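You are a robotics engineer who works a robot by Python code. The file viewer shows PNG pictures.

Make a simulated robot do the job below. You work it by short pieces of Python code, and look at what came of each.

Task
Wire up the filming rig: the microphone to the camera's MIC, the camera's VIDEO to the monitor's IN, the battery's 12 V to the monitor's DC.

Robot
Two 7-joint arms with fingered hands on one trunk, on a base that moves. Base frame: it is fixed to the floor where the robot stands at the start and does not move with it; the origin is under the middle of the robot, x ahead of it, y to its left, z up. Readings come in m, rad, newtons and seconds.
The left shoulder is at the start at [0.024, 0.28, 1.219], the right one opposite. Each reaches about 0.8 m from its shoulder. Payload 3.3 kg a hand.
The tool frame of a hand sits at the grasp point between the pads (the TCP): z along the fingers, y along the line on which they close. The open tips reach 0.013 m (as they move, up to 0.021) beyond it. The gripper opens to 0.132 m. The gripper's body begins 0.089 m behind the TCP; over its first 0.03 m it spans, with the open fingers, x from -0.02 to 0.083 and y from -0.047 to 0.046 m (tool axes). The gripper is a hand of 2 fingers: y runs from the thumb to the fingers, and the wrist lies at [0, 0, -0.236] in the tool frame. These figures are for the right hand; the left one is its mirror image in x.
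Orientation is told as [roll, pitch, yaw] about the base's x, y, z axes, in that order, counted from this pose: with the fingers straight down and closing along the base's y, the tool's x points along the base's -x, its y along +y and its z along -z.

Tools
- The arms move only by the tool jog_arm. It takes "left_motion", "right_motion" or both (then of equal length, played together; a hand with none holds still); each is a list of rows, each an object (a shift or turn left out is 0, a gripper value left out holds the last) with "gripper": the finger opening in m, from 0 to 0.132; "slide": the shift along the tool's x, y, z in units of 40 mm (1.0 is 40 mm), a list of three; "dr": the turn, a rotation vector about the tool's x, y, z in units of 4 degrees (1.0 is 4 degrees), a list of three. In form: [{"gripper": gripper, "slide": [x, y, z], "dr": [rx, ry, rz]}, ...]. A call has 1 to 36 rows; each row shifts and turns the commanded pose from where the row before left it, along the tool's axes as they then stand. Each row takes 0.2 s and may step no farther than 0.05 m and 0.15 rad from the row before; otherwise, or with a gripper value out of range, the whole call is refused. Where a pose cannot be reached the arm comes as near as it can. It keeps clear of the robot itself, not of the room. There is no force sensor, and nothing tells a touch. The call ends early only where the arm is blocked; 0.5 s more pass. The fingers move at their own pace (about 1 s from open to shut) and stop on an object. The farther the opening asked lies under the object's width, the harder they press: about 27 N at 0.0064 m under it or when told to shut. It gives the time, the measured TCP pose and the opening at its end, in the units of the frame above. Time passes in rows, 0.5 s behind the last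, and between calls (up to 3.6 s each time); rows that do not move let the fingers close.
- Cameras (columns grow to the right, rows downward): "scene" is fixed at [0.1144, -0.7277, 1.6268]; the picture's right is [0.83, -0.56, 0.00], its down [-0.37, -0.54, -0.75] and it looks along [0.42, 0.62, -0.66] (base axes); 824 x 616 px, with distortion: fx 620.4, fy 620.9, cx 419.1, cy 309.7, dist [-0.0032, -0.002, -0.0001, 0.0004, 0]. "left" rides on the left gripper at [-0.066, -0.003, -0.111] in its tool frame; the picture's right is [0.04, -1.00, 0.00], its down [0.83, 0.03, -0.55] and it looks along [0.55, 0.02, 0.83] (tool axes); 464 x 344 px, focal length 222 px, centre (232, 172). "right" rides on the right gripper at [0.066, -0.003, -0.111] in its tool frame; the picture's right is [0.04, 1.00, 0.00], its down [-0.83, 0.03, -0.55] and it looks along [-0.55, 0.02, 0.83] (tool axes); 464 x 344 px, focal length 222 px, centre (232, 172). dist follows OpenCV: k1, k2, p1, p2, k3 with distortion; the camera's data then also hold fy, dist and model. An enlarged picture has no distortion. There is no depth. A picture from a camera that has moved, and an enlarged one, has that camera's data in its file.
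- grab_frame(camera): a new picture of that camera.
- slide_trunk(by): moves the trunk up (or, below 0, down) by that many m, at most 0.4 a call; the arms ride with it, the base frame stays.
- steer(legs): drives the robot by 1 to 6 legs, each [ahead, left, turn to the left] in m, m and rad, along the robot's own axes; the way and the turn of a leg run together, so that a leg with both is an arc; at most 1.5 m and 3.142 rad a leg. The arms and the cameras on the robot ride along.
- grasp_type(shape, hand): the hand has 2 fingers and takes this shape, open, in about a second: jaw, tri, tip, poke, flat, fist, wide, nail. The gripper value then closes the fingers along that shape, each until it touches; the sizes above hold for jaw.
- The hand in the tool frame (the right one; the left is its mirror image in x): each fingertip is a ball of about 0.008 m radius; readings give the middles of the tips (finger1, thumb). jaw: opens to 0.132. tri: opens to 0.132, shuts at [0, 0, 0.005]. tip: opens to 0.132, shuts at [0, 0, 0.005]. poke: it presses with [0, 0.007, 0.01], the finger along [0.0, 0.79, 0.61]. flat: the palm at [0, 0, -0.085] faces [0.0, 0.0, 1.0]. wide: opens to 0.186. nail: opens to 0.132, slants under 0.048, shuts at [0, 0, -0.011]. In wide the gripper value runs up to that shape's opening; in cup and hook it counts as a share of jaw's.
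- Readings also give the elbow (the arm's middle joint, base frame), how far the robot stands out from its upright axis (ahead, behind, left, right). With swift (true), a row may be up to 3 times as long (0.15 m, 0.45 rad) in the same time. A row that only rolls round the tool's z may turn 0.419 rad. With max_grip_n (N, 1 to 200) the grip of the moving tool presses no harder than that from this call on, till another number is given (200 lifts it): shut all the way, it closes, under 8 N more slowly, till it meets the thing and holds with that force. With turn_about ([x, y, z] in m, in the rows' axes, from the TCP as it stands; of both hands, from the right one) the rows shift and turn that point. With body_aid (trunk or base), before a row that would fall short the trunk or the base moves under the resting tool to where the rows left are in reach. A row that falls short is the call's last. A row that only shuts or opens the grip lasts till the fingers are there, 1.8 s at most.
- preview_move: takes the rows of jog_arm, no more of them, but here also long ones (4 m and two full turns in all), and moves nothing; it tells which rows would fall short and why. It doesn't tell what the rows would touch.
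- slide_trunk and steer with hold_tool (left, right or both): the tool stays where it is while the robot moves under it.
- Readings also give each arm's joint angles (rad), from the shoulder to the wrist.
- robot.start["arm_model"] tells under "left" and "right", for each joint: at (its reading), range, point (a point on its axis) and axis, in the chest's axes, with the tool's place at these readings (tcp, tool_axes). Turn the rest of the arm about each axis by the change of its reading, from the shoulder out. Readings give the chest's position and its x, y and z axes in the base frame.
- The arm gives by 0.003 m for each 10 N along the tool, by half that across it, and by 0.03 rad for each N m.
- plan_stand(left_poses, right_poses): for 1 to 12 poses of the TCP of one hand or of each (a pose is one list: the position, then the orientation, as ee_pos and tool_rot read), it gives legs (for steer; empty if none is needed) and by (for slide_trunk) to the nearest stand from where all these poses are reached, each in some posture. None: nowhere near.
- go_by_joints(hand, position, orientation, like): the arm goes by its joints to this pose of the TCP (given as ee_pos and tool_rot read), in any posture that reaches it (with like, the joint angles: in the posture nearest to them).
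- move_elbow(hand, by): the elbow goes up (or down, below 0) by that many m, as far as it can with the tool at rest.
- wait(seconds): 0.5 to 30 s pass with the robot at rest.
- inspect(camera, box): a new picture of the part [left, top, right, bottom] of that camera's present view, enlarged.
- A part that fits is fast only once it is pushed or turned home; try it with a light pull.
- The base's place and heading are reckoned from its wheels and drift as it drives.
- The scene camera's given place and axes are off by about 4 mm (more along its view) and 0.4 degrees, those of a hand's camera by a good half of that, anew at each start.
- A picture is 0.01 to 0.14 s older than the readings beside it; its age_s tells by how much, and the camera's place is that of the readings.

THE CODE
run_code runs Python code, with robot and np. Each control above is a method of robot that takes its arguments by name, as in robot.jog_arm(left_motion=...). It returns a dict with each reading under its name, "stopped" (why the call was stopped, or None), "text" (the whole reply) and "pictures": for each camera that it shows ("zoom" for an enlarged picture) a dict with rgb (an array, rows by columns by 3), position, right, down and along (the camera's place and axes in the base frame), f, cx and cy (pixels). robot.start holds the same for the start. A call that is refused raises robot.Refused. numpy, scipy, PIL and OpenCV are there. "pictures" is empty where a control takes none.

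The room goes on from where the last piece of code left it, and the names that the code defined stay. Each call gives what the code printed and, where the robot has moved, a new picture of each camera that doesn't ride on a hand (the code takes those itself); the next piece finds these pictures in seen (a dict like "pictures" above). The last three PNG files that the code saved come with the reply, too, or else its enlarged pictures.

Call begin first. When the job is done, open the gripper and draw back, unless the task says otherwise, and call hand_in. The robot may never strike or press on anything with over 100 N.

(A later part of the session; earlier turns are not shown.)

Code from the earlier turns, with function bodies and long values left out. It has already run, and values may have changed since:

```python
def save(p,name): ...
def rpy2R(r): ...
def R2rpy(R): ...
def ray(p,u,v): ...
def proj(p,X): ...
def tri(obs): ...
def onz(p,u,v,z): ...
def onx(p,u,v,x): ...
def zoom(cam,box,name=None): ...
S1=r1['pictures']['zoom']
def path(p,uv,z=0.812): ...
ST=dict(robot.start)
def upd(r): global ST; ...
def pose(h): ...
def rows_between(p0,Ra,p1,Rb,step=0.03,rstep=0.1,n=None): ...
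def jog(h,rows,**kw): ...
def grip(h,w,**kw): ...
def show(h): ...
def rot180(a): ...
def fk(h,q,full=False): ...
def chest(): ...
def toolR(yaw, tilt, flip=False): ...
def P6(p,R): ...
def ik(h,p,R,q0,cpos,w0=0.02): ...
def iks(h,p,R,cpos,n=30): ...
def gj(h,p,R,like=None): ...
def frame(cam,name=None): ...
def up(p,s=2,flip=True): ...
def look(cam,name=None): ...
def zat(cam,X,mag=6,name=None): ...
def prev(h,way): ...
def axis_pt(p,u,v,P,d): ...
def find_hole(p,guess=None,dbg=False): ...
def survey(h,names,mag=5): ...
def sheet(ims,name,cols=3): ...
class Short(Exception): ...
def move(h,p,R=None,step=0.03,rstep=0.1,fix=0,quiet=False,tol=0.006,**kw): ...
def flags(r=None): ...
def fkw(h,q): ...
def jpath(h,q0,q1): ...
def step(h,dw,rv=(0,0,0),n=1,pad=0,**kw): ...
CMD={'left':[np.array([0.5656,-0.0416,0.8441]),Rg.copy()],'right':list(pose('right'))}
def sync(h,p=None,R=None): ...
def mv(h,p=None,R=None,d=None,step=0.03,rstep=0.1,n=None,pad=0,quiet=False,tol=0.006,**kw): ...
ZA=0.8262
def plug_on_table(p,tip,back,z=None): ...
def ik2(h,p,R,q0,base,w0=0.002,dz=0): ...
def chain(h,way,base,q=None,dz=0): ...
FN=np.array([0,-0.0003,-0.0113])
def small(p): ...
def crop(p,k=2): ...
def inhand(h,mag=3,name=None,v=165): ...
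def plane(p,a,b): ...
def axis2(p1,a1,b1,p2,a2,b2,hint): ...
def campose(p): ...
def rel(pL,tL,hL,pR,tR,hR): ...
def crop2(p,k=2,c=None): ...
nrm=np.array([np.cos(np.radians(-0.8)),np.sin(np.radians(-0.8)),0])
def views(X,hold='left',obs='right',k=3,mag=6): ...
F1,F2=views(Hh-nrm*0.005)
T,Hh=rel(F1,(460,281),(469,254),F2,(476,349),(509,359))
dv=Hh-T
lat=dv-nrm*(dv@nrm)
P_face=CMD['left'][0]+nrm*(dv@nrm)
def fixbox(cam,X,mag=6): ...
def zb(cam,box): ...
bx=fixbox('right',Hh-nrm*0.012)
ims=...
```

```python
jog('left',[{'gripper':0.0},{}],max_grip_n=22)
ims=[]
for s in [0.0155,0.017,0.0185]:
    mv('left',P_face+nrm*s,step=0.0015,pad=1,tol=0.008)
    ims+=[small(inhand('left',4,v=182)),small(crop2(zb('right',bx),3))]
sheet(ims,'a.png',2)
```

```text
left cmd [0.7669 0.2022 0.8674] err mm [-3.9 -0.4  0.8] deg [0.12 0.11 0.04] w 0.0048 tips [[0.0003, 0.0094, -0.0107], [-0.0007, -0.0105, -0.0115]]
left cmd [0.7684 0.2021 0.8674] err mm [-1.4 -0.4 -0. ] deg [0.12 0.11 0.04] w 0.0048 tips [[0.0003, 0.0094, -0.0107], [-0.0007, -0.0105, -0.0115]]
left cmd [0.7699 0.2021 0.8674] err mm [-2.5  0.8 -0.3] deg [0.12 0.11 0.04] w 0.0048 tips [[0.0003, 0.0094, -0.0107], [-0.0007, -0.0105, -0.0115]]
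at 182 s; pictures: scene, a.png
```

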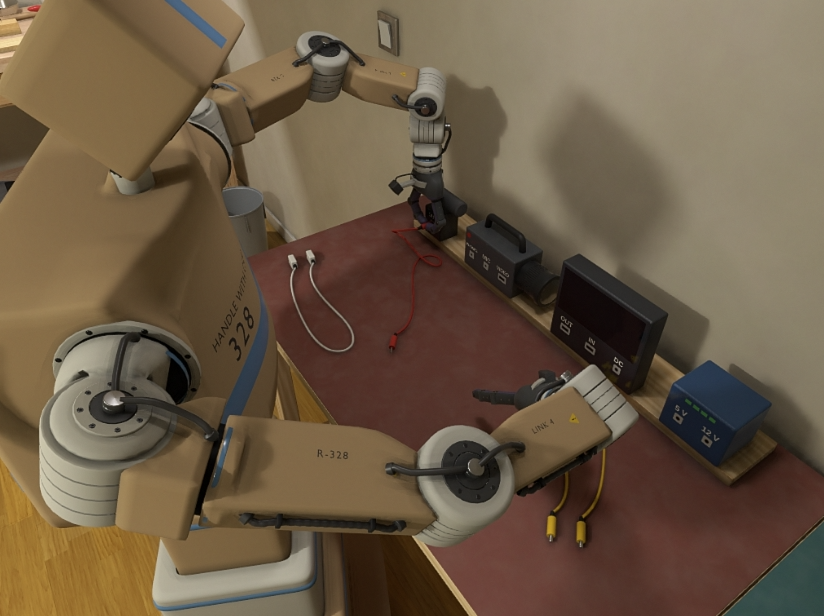

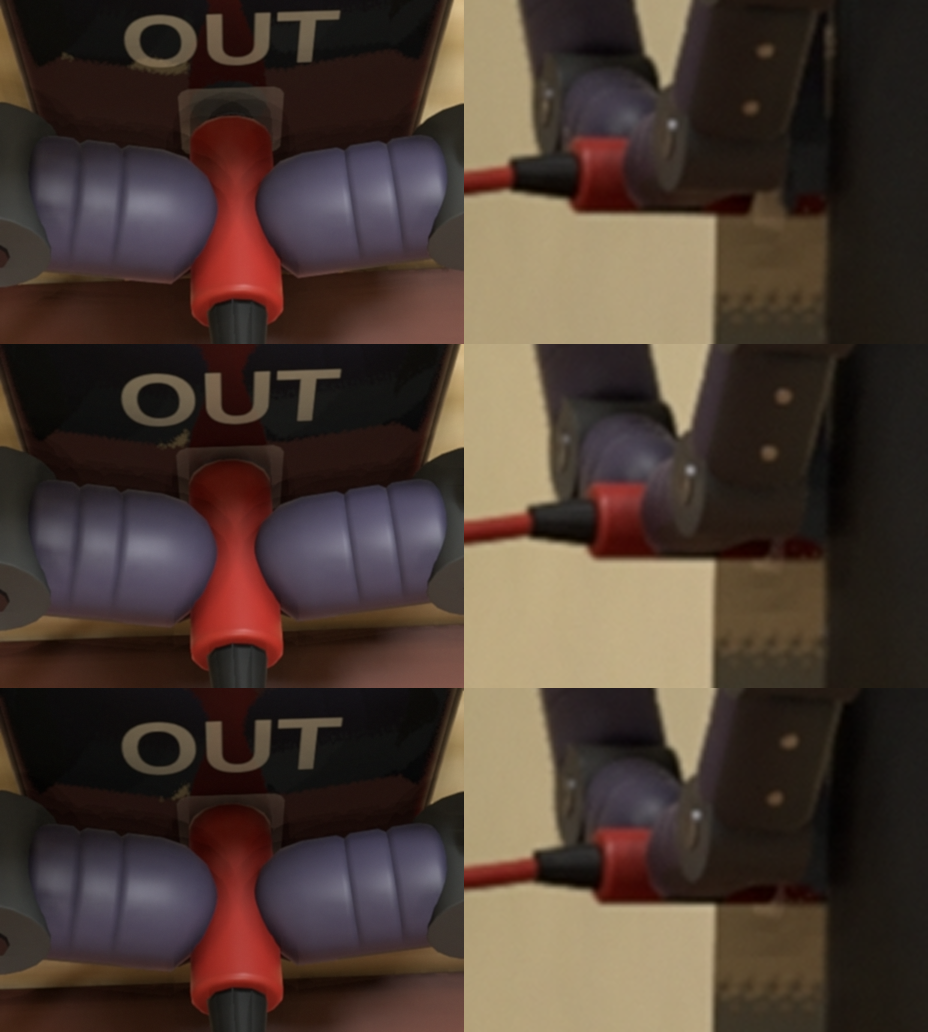

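```python
def redx(p,row0,row1):
    a=p['rgb'].astype(int); m=(a[...,0]>a[...,1]*2.2)&(a[...,0]>70); return m
ims=[]
for s in [0.020,0.0155,0.0135]:
    mv('left',P_face+nrm*s,step=0.0015,pad=1,tol=0.008)
    ims+=[small(inhand('left',4,v=182)),small(crop2(zb('right',bx),3))]
sheet(ims,'a.png',2)
```

```text
left cmd [0.7714 0.2021 0.8674] err mm [-3.9  0.8 -0.3] deg [0.12 0.11 0.04] w 0.0048 tips [[0.0003, 0.0094, -0.0107], [-0.0007, -0.0105, -0.0115]]
left cmd [0.7669 0.2022 0.8674] err mm [ 0.2  0.6 -0.3] deg [ 0.11 -0.06  0.04] w 0.0048 tips [[0.0003, 0.0094, -0.0107], [-0.0007, -0.0105, -0.0115]]
left cmd [0.7649 0.2022 0.8674] err mm [ 2.3 -0.4 -0.7] deg [-0.06 -0.23  0.09] w 0.0048 tips [[0.0003, 0.0094, -0.0107], [-0.0007, -0.0105, -0.0115]]
at 184 s; pictures: scene, a.png
```

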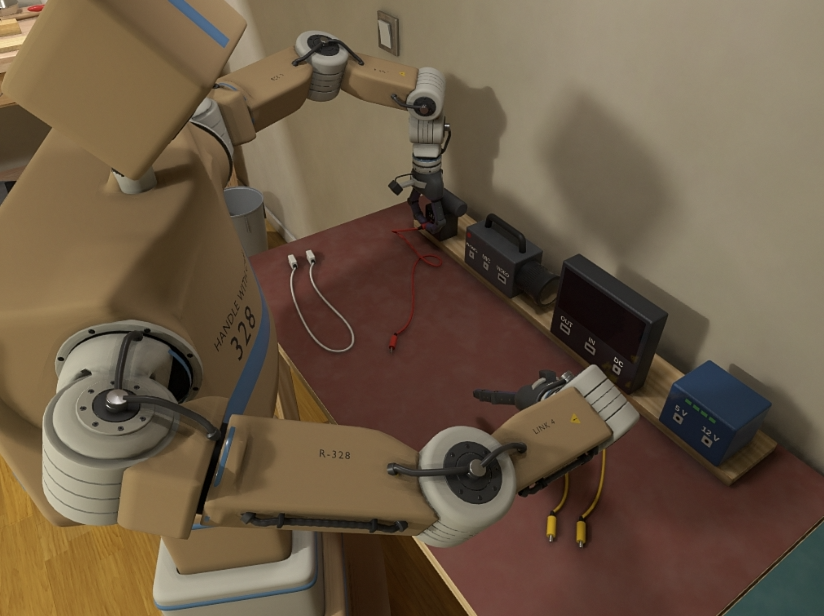

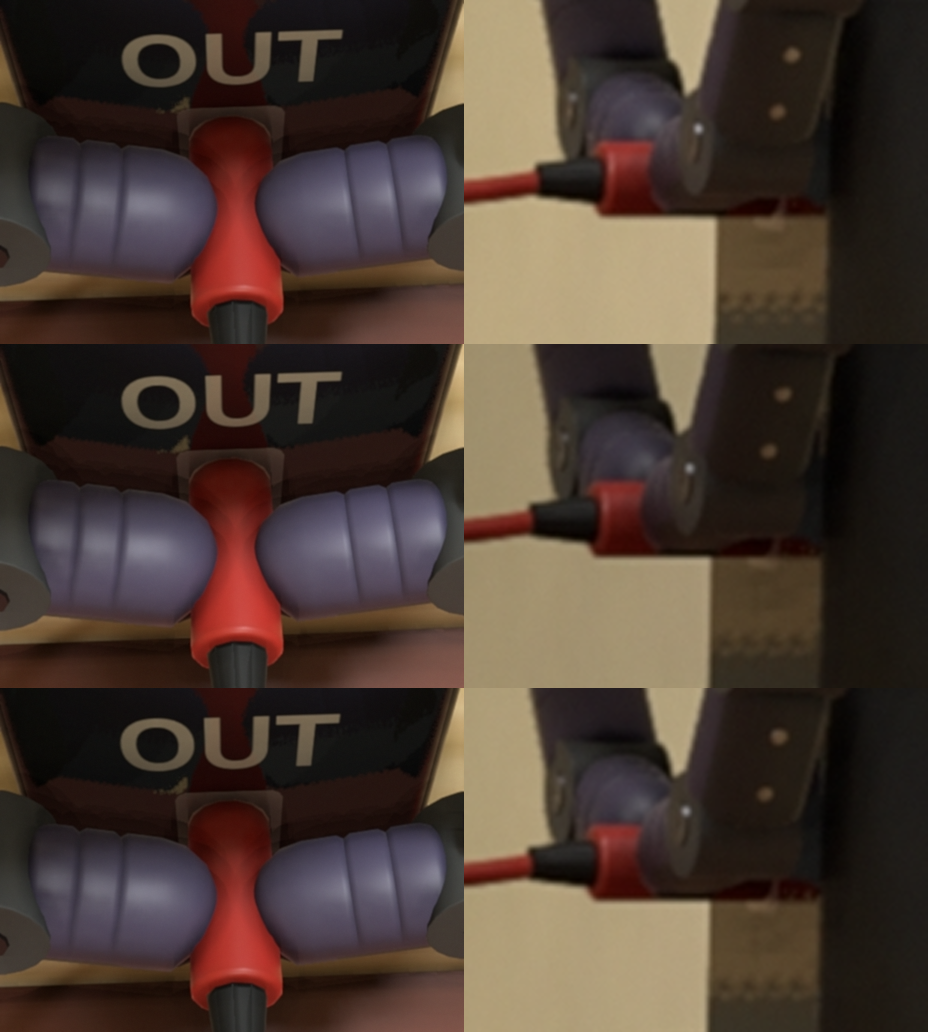

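```python
mv('left',P_face+nrm*0.0165,step=0.0015,pad=1)
mv('left',P_face+nrm*0.0155,step=0.0015)
jog('left',[{'gripper':0.024}]); jog('left',[{}]*2); print(ST['left_gripper_width'])
mv('left',d=[-0.012,0,0.025],step=0.008)
mv('left',d=[-0.04,0,0.03],step=0.02)
save(crop2(zb('right',bx),2),'a.png'); look('left','b.png');
```

```text
left cmd [0.7679 0.2021 0.8674] err mm [-0.6 -0.1 -0.6] deg [ 0.06 -0.    0.04] w 0.0047 tips [[0.0003, 0.0094, -0.0107], [-0.0007, -0.0105, -0.0115]]
left cmd [0.7669 0.2022 0.8674] err mm [ 0.4 -0.2 -0.6] deg [ 0.11 -0.    0.04] w 0.0047 tips [[0.0003, 0.0094, -0.0107], [-0.0007, -0.0105, -0.0115]]
0.024
left cmd [0.7549 0.2022 0.8924] err mm [ 1.7 -1.7  0.1] deg [-0.12 -0.23  0.15] w 0.024 tips [[-0.0006, 0.0199, -0.0113], [-0.0001, -0.0206, -0.0112]]
left cmd [0.7149 0.2022 0.9224] err mm [ 1.1 -0.8  0.7] deg [-0.   -0.29  0.04] w 0.024 tips [[-0.0006, 0.0199, -0.0113], [-0.0001, -0.0206, -0.0112]]
at 189 s; pictures: scene, a.png, b.png
```

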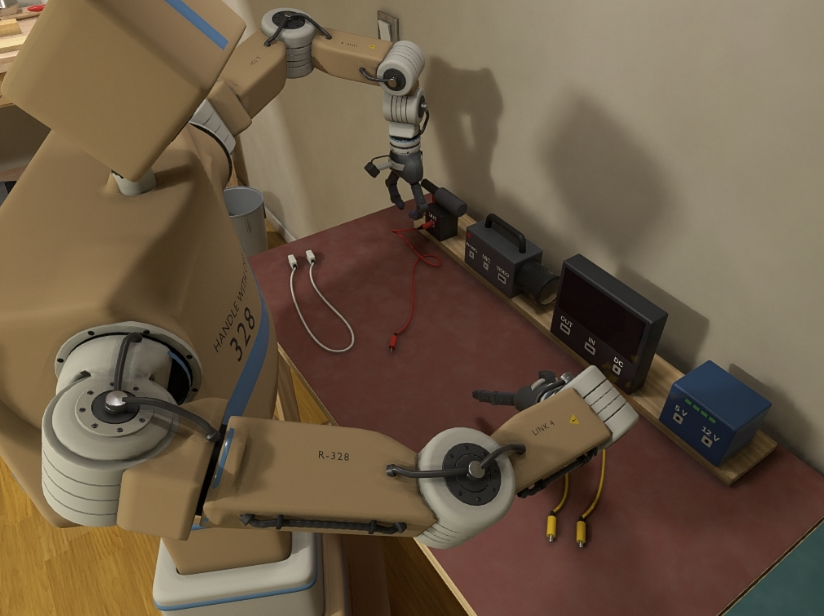

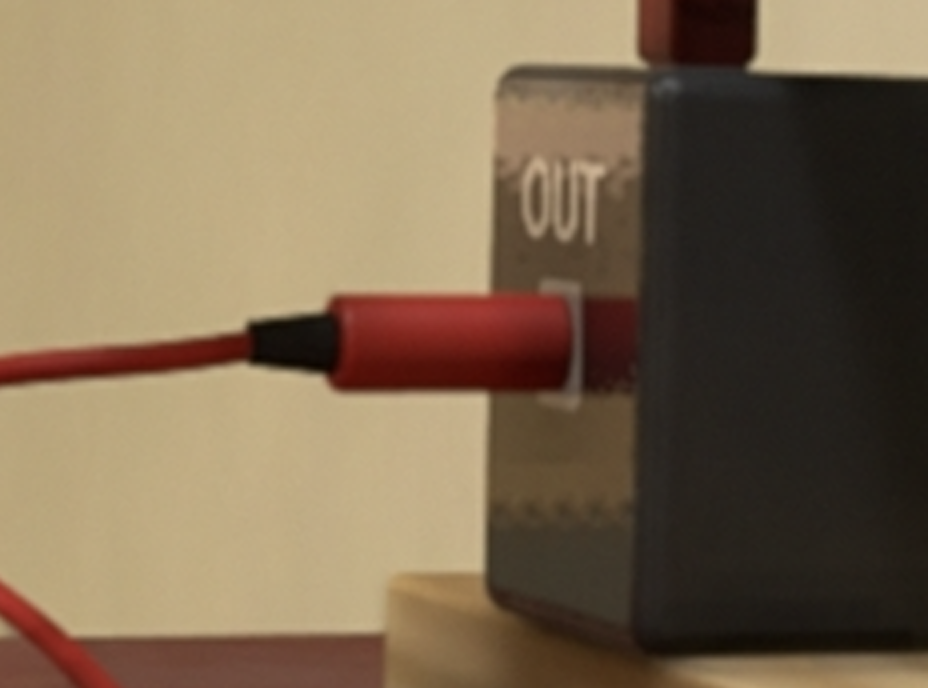

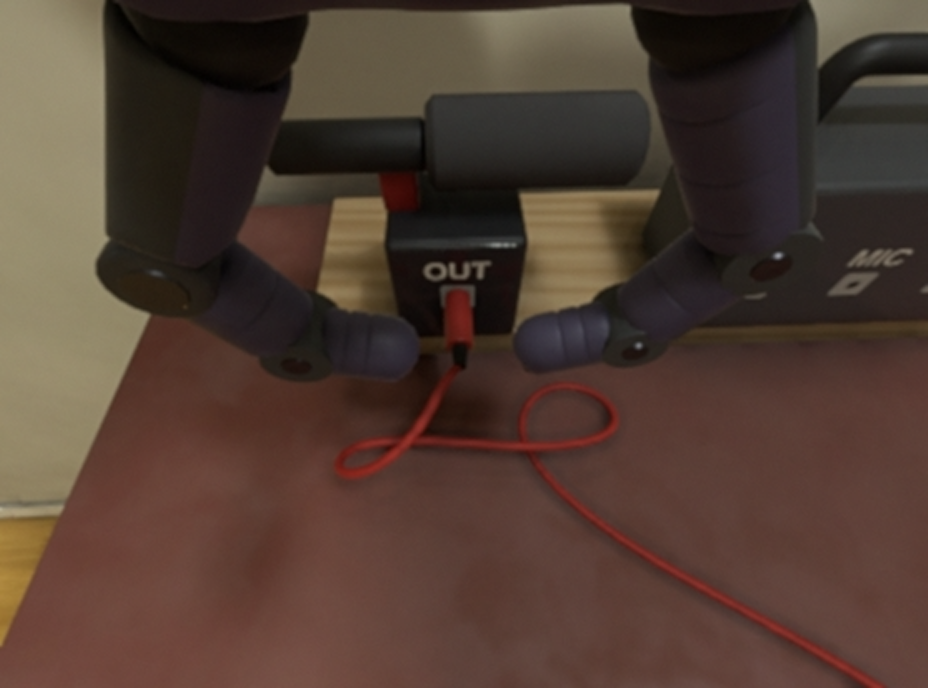

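```python
Rg=toolR(-133,0,True)
prev('left',[([0.62,0.08,0.92],toolR(-60,0,True)),([0.536,-0.02,0.87],Rg),([0.536,-0.02,0.817],Rg)])
mv('left',[0.62,0.08,0.92],toolR(-60,0,True),quiet=True)
mv('left',[0.536,-0.02,0.865],Rg,pad=1); show('left')
jog('left',[{'gripper':0.02}],max_grip_n=15)
D1=zat('left',[0.536,-0.02,ZA],3.5,'a.png')
```

```text
10 every row is in reach
left fingertips at the last pose, as now bent (base frame): [[0.521, -0.006, 0.828], [0.551, -0.034, 0.828]]
left cmd [ 0.536 -0.02   0.865] err mm [0.  1.  0.2] deg [ 0.2  -0.03 -0.3 ] w 0.024 tips [[-0.0006, 0.0199, -0.0113], [-0.0001, -0.0206, -0.0112]]
left [ 0.536  -0.019   0.8652] [ 0.1 -0.2 46.7] w 0.024 q [1.782, 0.468, -2.077, 2.157, -1.133, -0.082, -0.253]
at 196 s; pictures: scene, a.png
```

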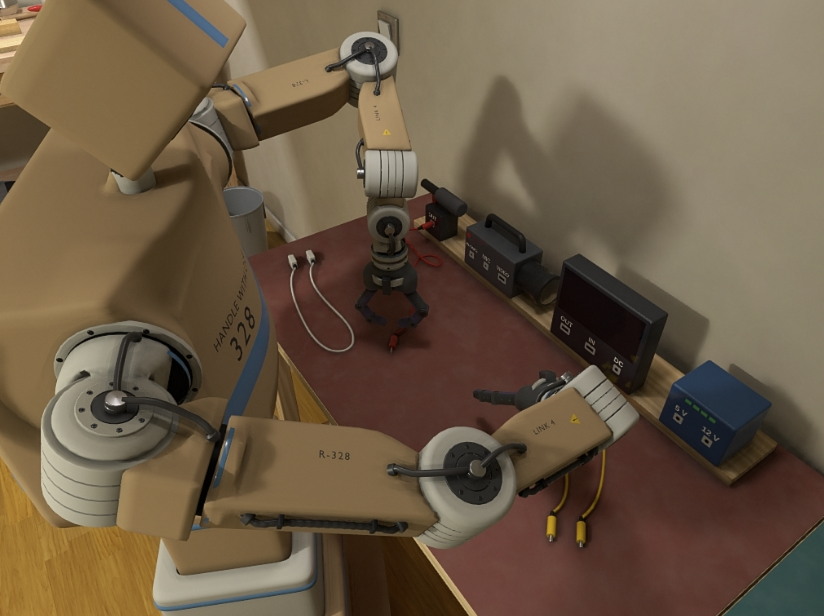

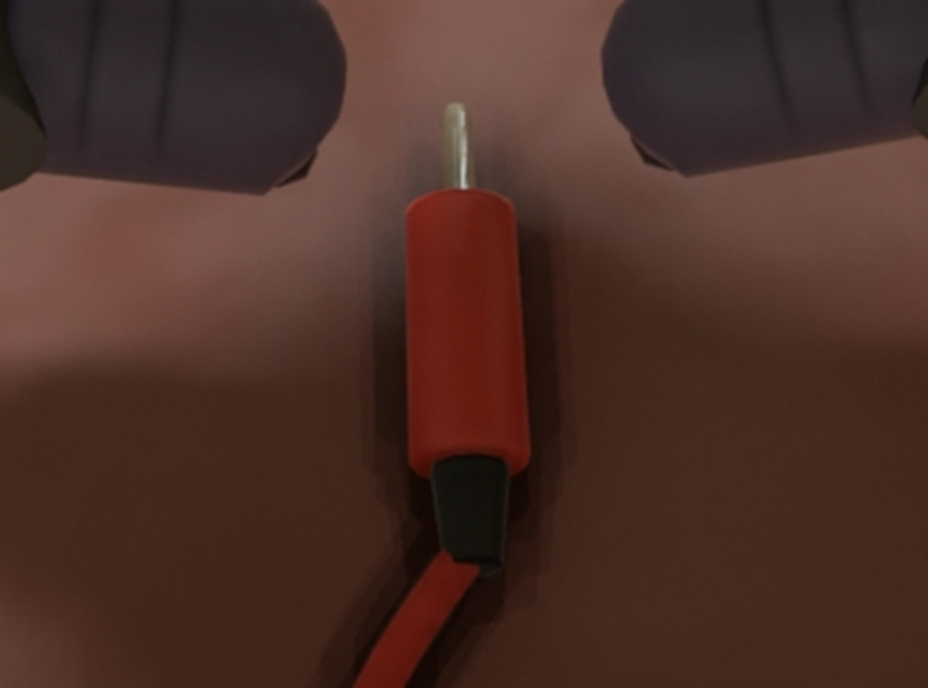

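```python
MOUNT={'left':np.array([-0.0662,-0.003,-0.111]),'right':np.array([0.0662,-0.003,-0.111])}
def fixcam(p,h):
    q=dict(p); q['position']=CMD[h][0]+CMD[h][1]@MOUNT[h]; return q
D1=fixcam(D1,'left')
tp,dd,yw=plug_on_table(D1,(456,109),(476,563))
gp=tp-dd*0.029; Rg=toolR(yw,0,True); rt=np.cross(dd,[0,0,1])
tc=gp-Rg@FN+rt*0.0005; tc[2]=0.8235
mv('left',tc,Rg,step=0.01,pad=1)
mv('left',d=[0,0,-0.0065],step=0.002,pad=1)
inhand('left',3,'a.png',v=175); save(crop2(zat('right',gp+[0,0,0.004],6),2),'b.png')
```

```text
tip [ 0.518  -0.0394  0.8262] back [ 0.5528 -0.0023  0.8262] len 50.8 yaw -133.2
left cmd [ 0.5373 -0.0177  0.8235] err mm [ 0.7 -0.4 -1. ] deg [ 0.2  -0.03 -0.01] w 0.0186 tips [[-0.0001, 0.0178, -0.0107], [-0.0001, -0.018, -0.0122]]
left cmd [ 0.5373 -0.0177  0.817 ] err mm [ 1.4 -0.2 -0. ] deg [ 0.16 -0.08 -0.01] w 0.0186 tips [[-0.0001, 0.0178, -0.0107], [-0.0001, -0.018, -0.0122]]
at 199 s; pictures: scene, a.png, b.png
```

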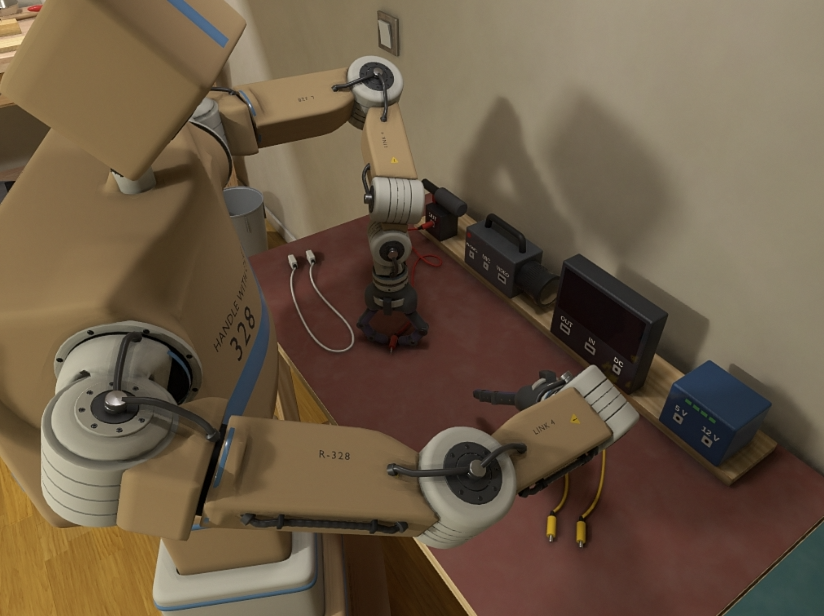

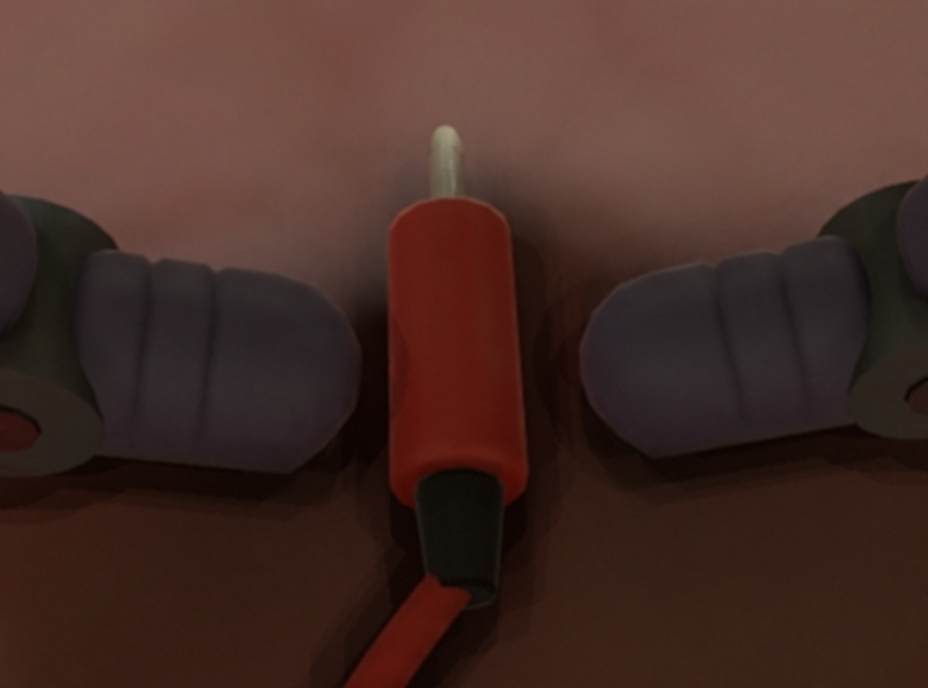

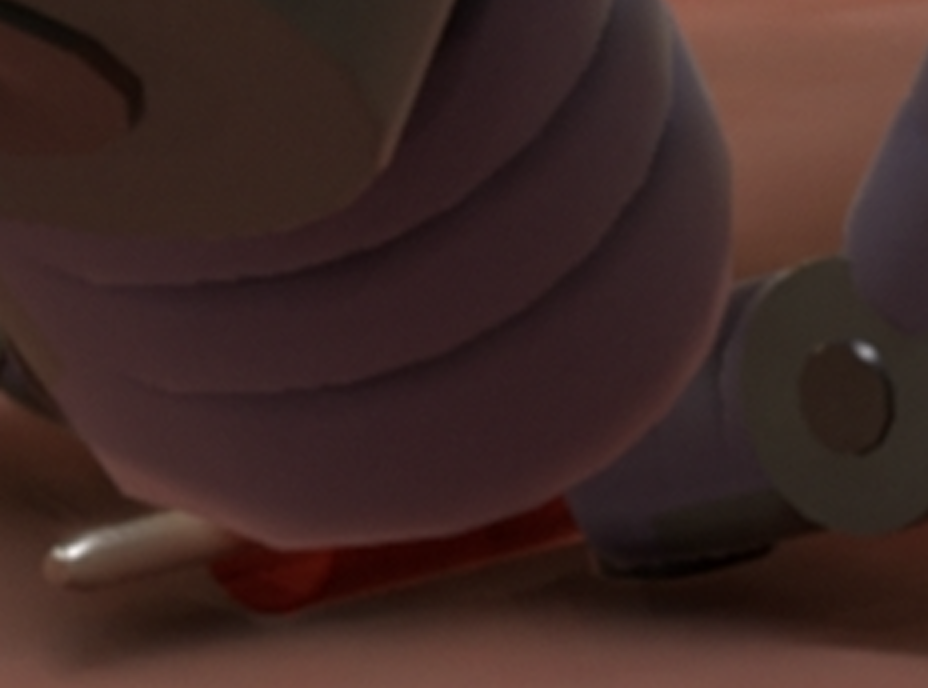

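```python
mv('left',d=-rt*0.0013+np.array([0,0,-0.0007]),pad=1)
jog('left',[{'gripper':0.0}],max_grip_n=15); print(ST['left_gripper_width'],ST['left_fingertips'])
ims=[small(inhand('left',3,v=175))]
mv('left',d=[0,0,0.006],step=0.001,pad=1); ims.append(small(inhand('left',3,v=175)))
mv('left',d=[0,0,0.006],step=0.002,pad=10); ims.append(small(inhand('left',3,v=175)))
ims.append(small(zat('scene',gp,6)))
sheet(ims,'a.png',2)
```

```text
left cmd [ 0.5382 -0.0186  0.8163] err mm [ 0.9 -0.4  1.1] deg [ 0.16 -0.08 -0.01] w 0.0186 tips [[-0.0001, 0.0178, -0.0107], [-0.0001, -0.018, -0.0122]]
0.0077 [[-0.0001, 0.0112, -0.0121], [0.0, -0.0111, -0.0128]]
left cmd [ 0.5382 -0.0186  0.8223] err mm [ 0.3 -1.1  1.2] deg [ 0.16 -0.08 -0.01] w 0.0071 tips [[-0.0001, 0.0112, -0.0121], [0.0003, -0.0107, -0.0119]]
left cmd [ 0.5382 -0.0186  0.8283] err mm [1.8 0.7 0.5] deg [ 0.16 -0.08 -0.01] w 0.0071 tips [[-0.0001, 0.0112, -0.0121], [0.0003, -0.0107, -0.0119]]
at 206 s; pictures: scene, a.png
```

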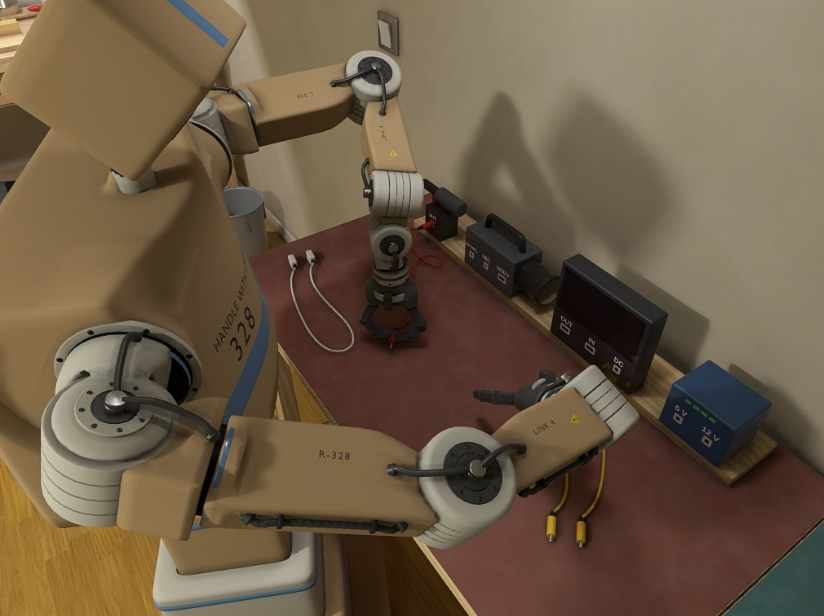

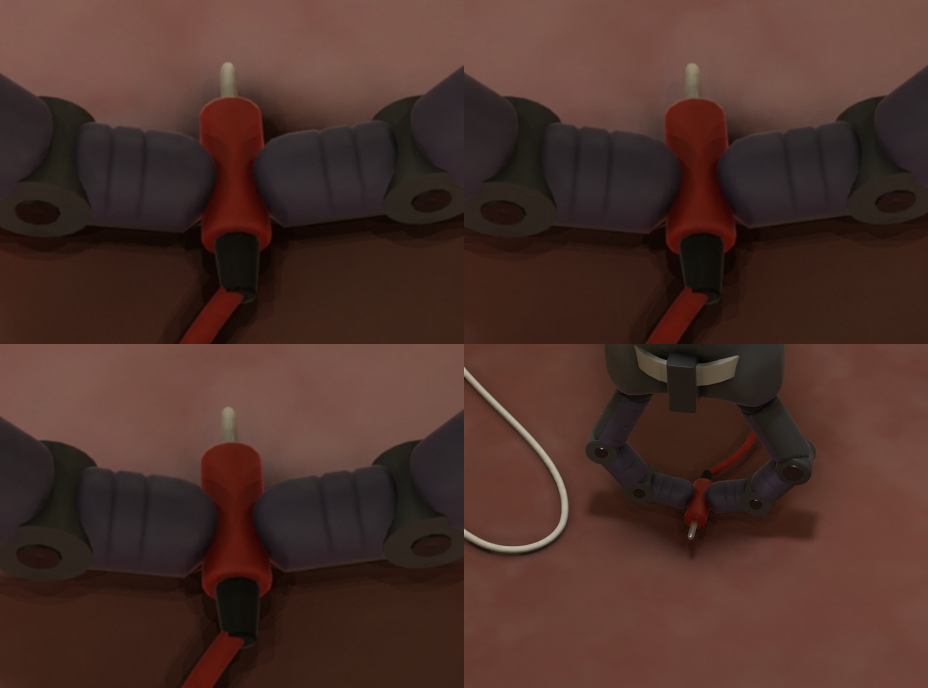

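```python
mv('left',d=[0,0,0.035],step=0.008,quiet=True)
mv('left',[0.62,0.0,0.868],toolR(-25,0,True),step=0.012,rstep=0.08,pad=1)
E1=zat('right',CMD['left'][0]+[0.003,0,0.004],6); E2=inhand('left',3,v=175)
mv('left',[0.708,0.016,0.869],toolR(-0.8,0,True),step=0.012,pad=2); show('left')
F1=look('left'); F2=zat('right',[0.76,0.016,0.92],2.5,'b.png')
save(E1,'c.png'); save(F1,'a.png')
```

```text
left cmd [0.62  0.    0.868] err mm [ 2.1 -0.2  2. ] deg [0.   0.   0.04] w 0.0056 tips [[-0.0005, 0.011, -0.011], [0.0003, -0.0107, -0.0119]]
left cmd [0.708 0.016 0.869] err mm [1.8 0.1 0.6] deg [-0.35 -0.22 -0.27] w 0.0052 tips [[-0.0005, 0.011, -0.011], [0.0003, -0.0107, -0.0119]]
left [0.7098 0.0161 0.8696] [  0.3   0.2 178.9] w 0.0052 q [1.716, 0.611, -1.991, 1.445, -1.227, 0.138, 1.264]
at 215 s; pictures: scene, b.png, c.png, a.png
```

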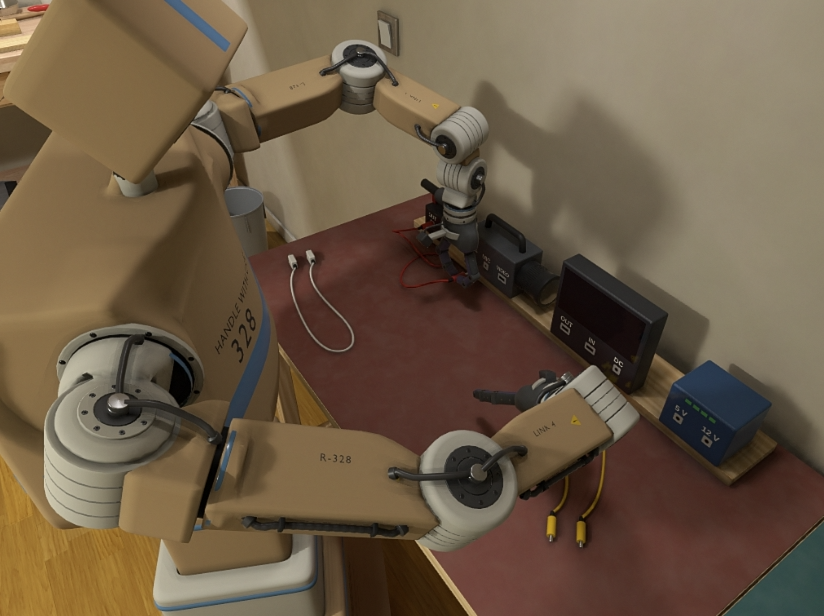

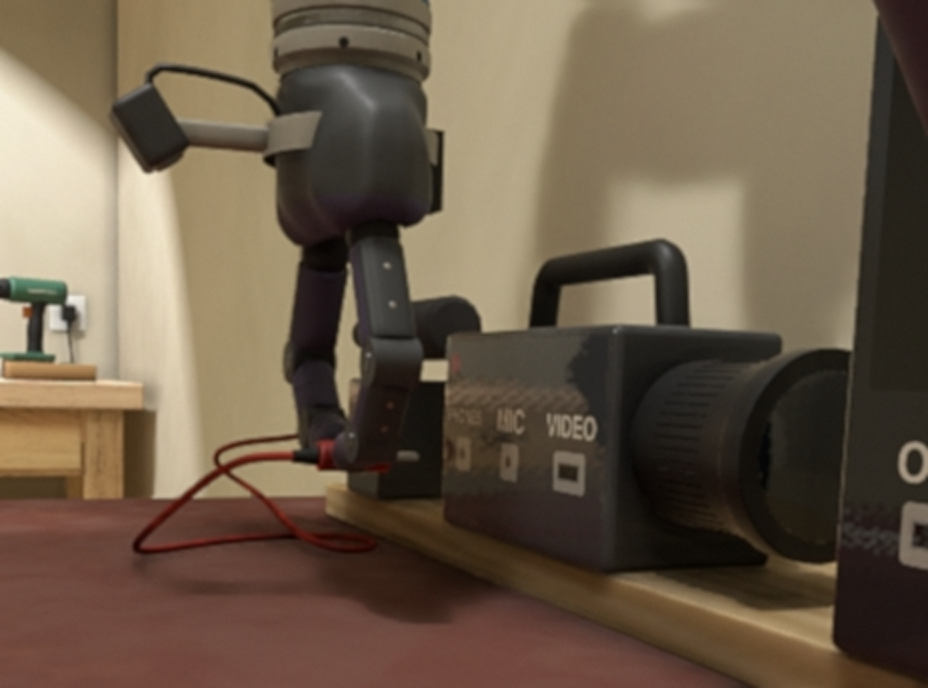

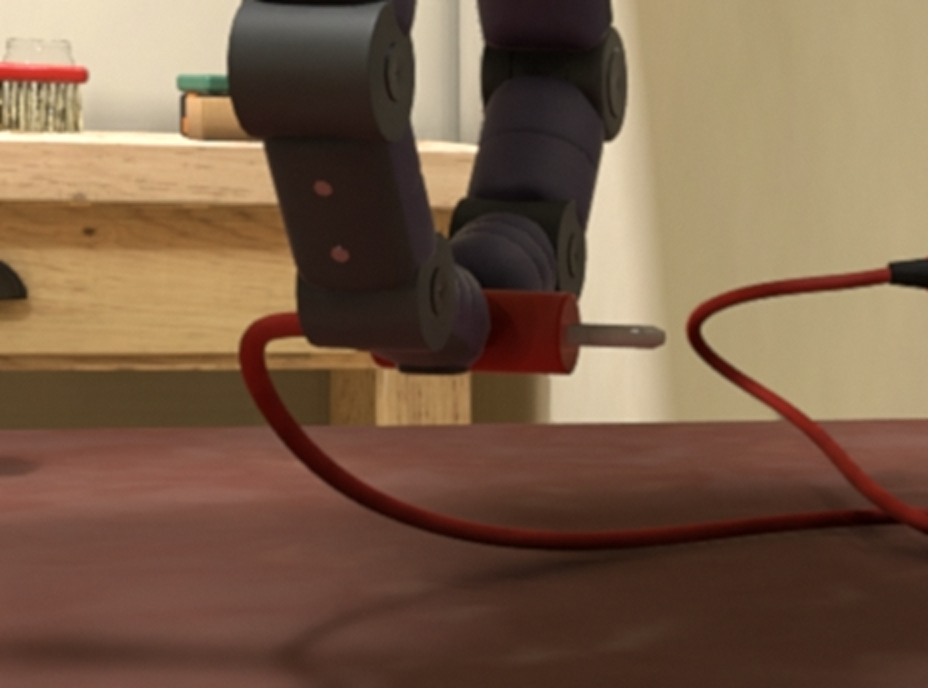

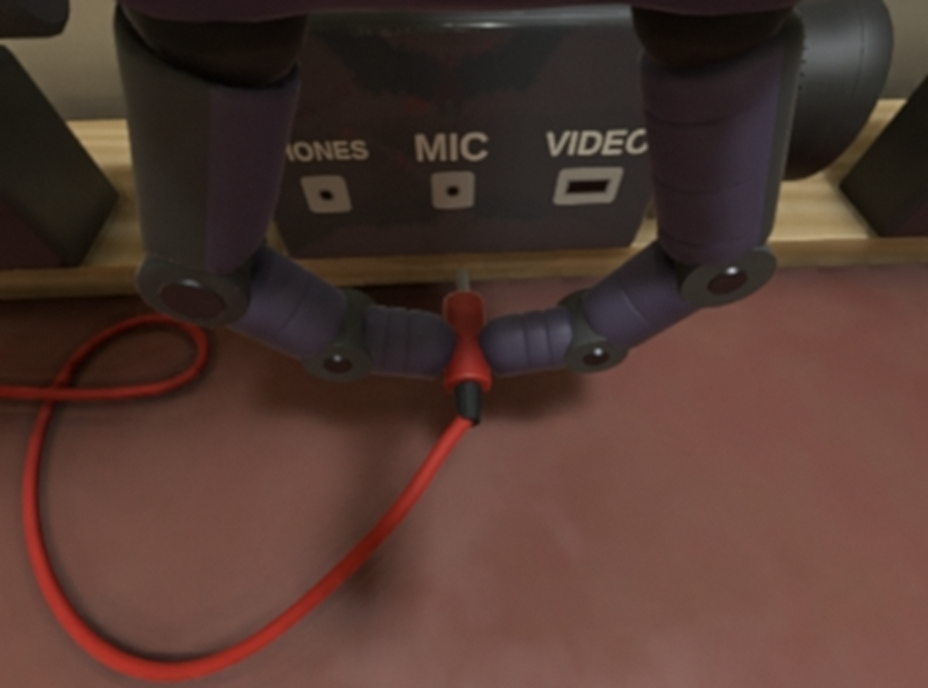

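```python
def ony(p,u,v,y):
    o,d=ray(p,u,v); return o+d*(y-o[1])/d[1]
print('box',ony(F2,441,212,0.008)-CMD['left'][0],ony(F2,444,130,0.008)-CMD['left'][0],'wrist',ony(F2,432,50,0.016)-CMD['left'][0])
print('handle',tri([(F2,673,322),(S1,553,360)]),tri([(F2,544,325),(S1,404,250)]), ony(F2,660,240,-0.02), 'body front top',ony(F2,615,327,-0.058),'rear',ony(F2,780,335,-0.058))
d=axis2(E1,(662,337),(570,334),E2,(460,137),(478,600),[1,0,0])
T,Hh=rel(F1,(461,270),(452,190),F2,(418,457),(508,462))
mv('left',d=(Hh-T)-nrm*0.010,step=0.006,pad=2)
F1,F2=views(Hh-nrm*0.006,k=2)
```

```text
box [ 0.0364 -0.008   0.1008] [ 0.0365 -0.008   0.1316] wrist [0.0337 0.     0.1628]
handle (array([ 0.8182, -0.0446,  0.9298]), [8.946326858395406e-05, 8.946326858377971e-05]) (array([0.8178, 0.0565, 0.9316]), [0.0005938723524770387, 0.0005938723524768507]) [ 0.8269 -0.02    0.9631] body front top [ 0.7843 -0.058   0.9259] rear [ 0.8575 -0.058   0.9266]
axis yaw -25.6 pitch(up+) 0.3
tip [0.7411 0.0132 0.8749] hole [0.7823 0.0143 0.8733] hole-tip mm [41.27  1.14 -1.55] miss 2.03 2.92
left cmd [0.7393 0.0173 0.8674] err mm [ 3.2 -1.5 -0.2] deg [-0.35 -0.34 -0.38] w 0.0052 tips [[-0.0005, 0.011, -0.011], [0.0003, -0.0107, -0.0119]]
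at 217 s; pictures: scene, a.png, b.png
```

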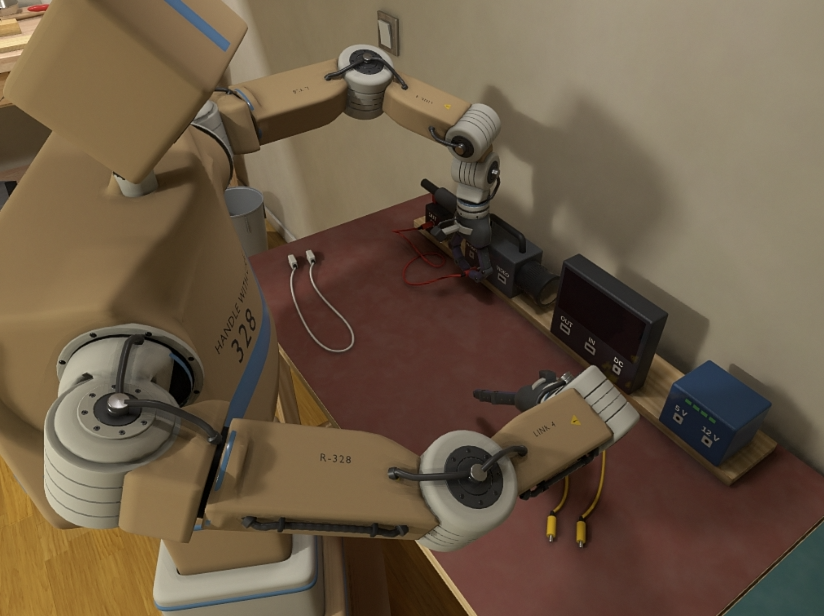

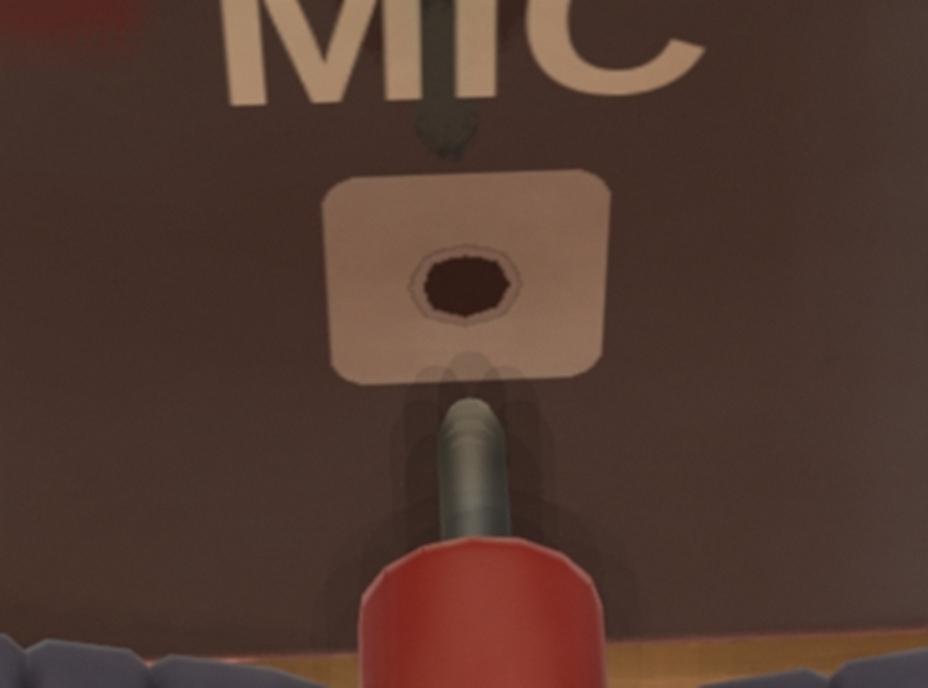

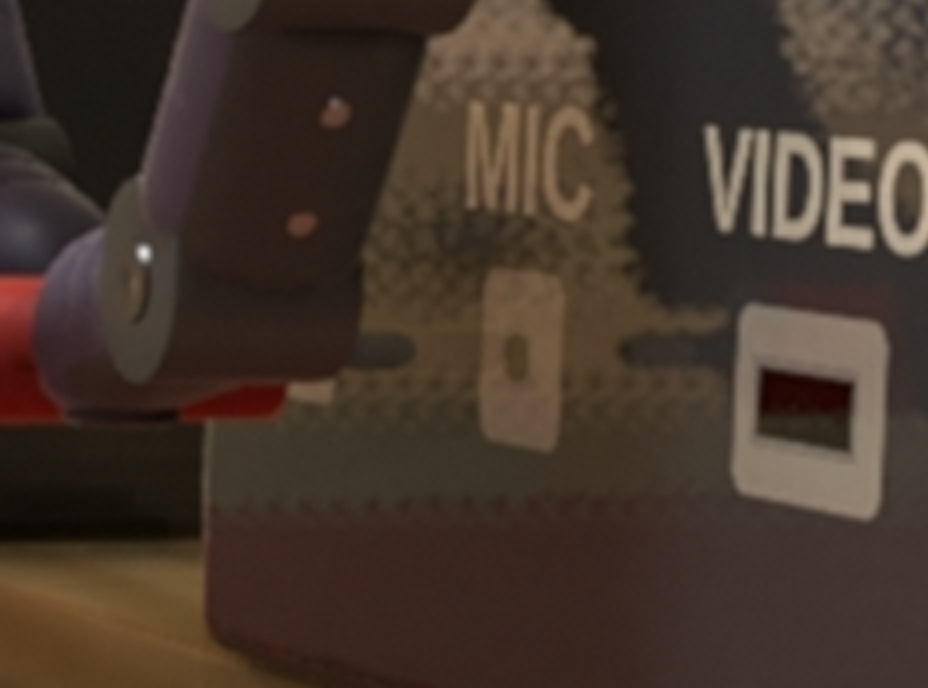

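```python
T,Hh=rel(F1,(470,408),(466,285),F2,(415,351),(516,358))
mv('left',d=(Hh-T)-nrm*0.002,step=0.003,pad=2)
F1,F2=views(Hh-nrm*0.004,k=2)
```

```text
tip [0.7718 0.0144 0.8729] hole [0.7815 0.0141 0.8724] hole-tip mm [ 9.64 -0.33 -0.5 ] miss 0.38 0.51
left cmd [0.7469 0.017  0.8669] err mm [ 1.4 -0.3  0.2] deg [-0.35 -0.34 -0.38] w 0.0053 tips [[0.0, 0.0102, -0.0115], [0.0003, -0.0107, -0.0119]]
at 218 s; pictures: scene, a.png, b.png
```

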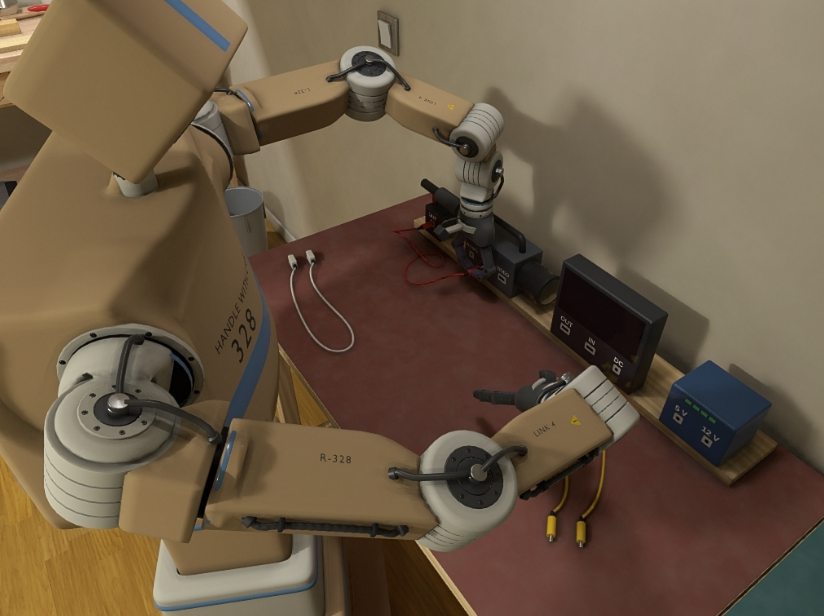

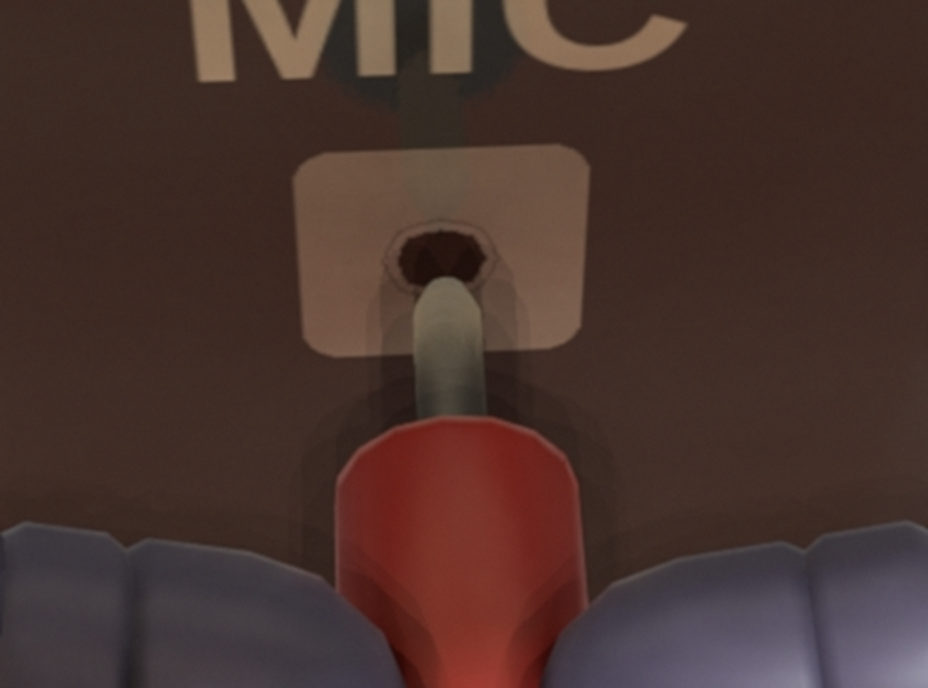

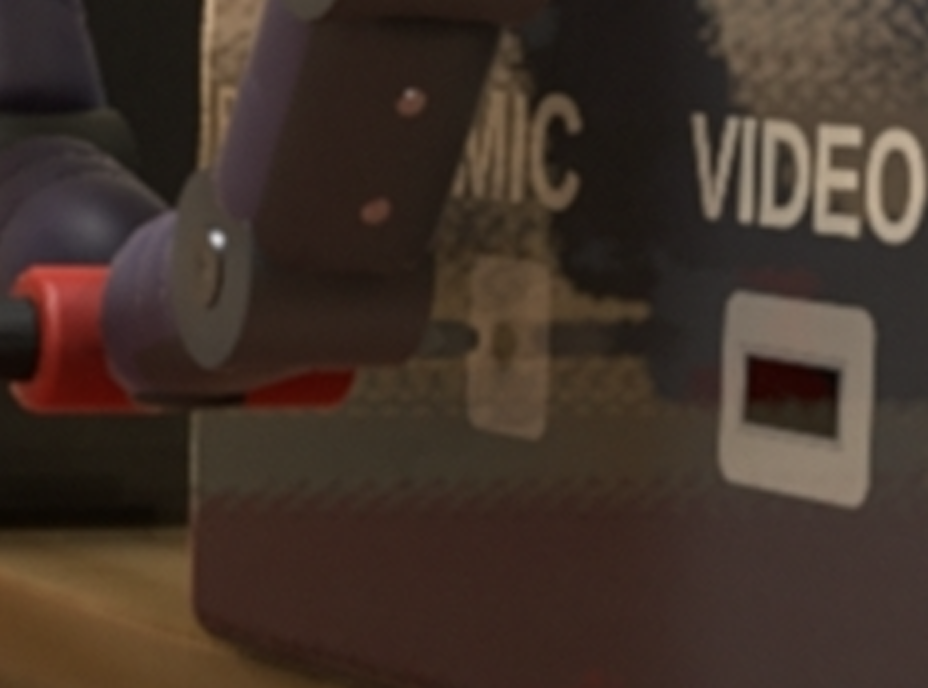

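```python
T,Hh=rel(F1,(446,287),(441,259),F2,(479,341),(503,345))
dv=Hh-T; lat=dv-nrm*(dv@nrm)
mv('left',d=lat,pad=1)
P_face=CMD['left'][0]+nrm*(dv@nrm)
bx=fixbox('right',Hh-nrm*0.015)
ims=[]
for s in [0.002,0.005,0.008]:
    mv('left',P_face+nrm*s,step=0.002,pad=1)
    ims+=[small(inhand('left',4,v=190)),small(crop2(zb('right',bx),2))]
sheet(ims,'a.png',2)
```

```text
tip [0.7801 0.0151 0.8731] hole [0.7825 0.0153 0.8727] hole-tip mm [ 2.41  0.13 -0.35] miss 1.39 1.38
left cmd [0.7469 0.0171 0.8666] err mm [ 1.7 -1.9 -0.1] deg [-0.35 -0.34 -0.38] w 0.0053 tips [[0.0, 0.0102, -0.0115], [0.0003, -0.0107, -0.0119]]
left cmd [0.7513 0.0171 0.8666] err mm [ 1.2 -0.8  1.6] deg [-0.35 -0.34 -0.27] w 0.0053 tips [[0.0, 0.0102, -0.0115], [0.0003, -0.0107, -0.0119]]
left cmd [0.7543 0.017  0.8666] err mm [-0.2 -0.4  1.3] deg [-0.24 -0.34 -0.38] w 0.0053 tips [[0.0, 0.0102, -0.0115], [0.0003, -0.0107, -0.0119]]
left cmd [0.7573 0.017  0.8666] err mm [ 0.7 -1.1  0. ] deg [-0.24 -0.34 -0.38] w 0.0053 tips [[0.0, 0.0102, -0.0115], [0.0003, -0.0107, -0.0119]]
at 221 s; pictures: scene, a.png
```

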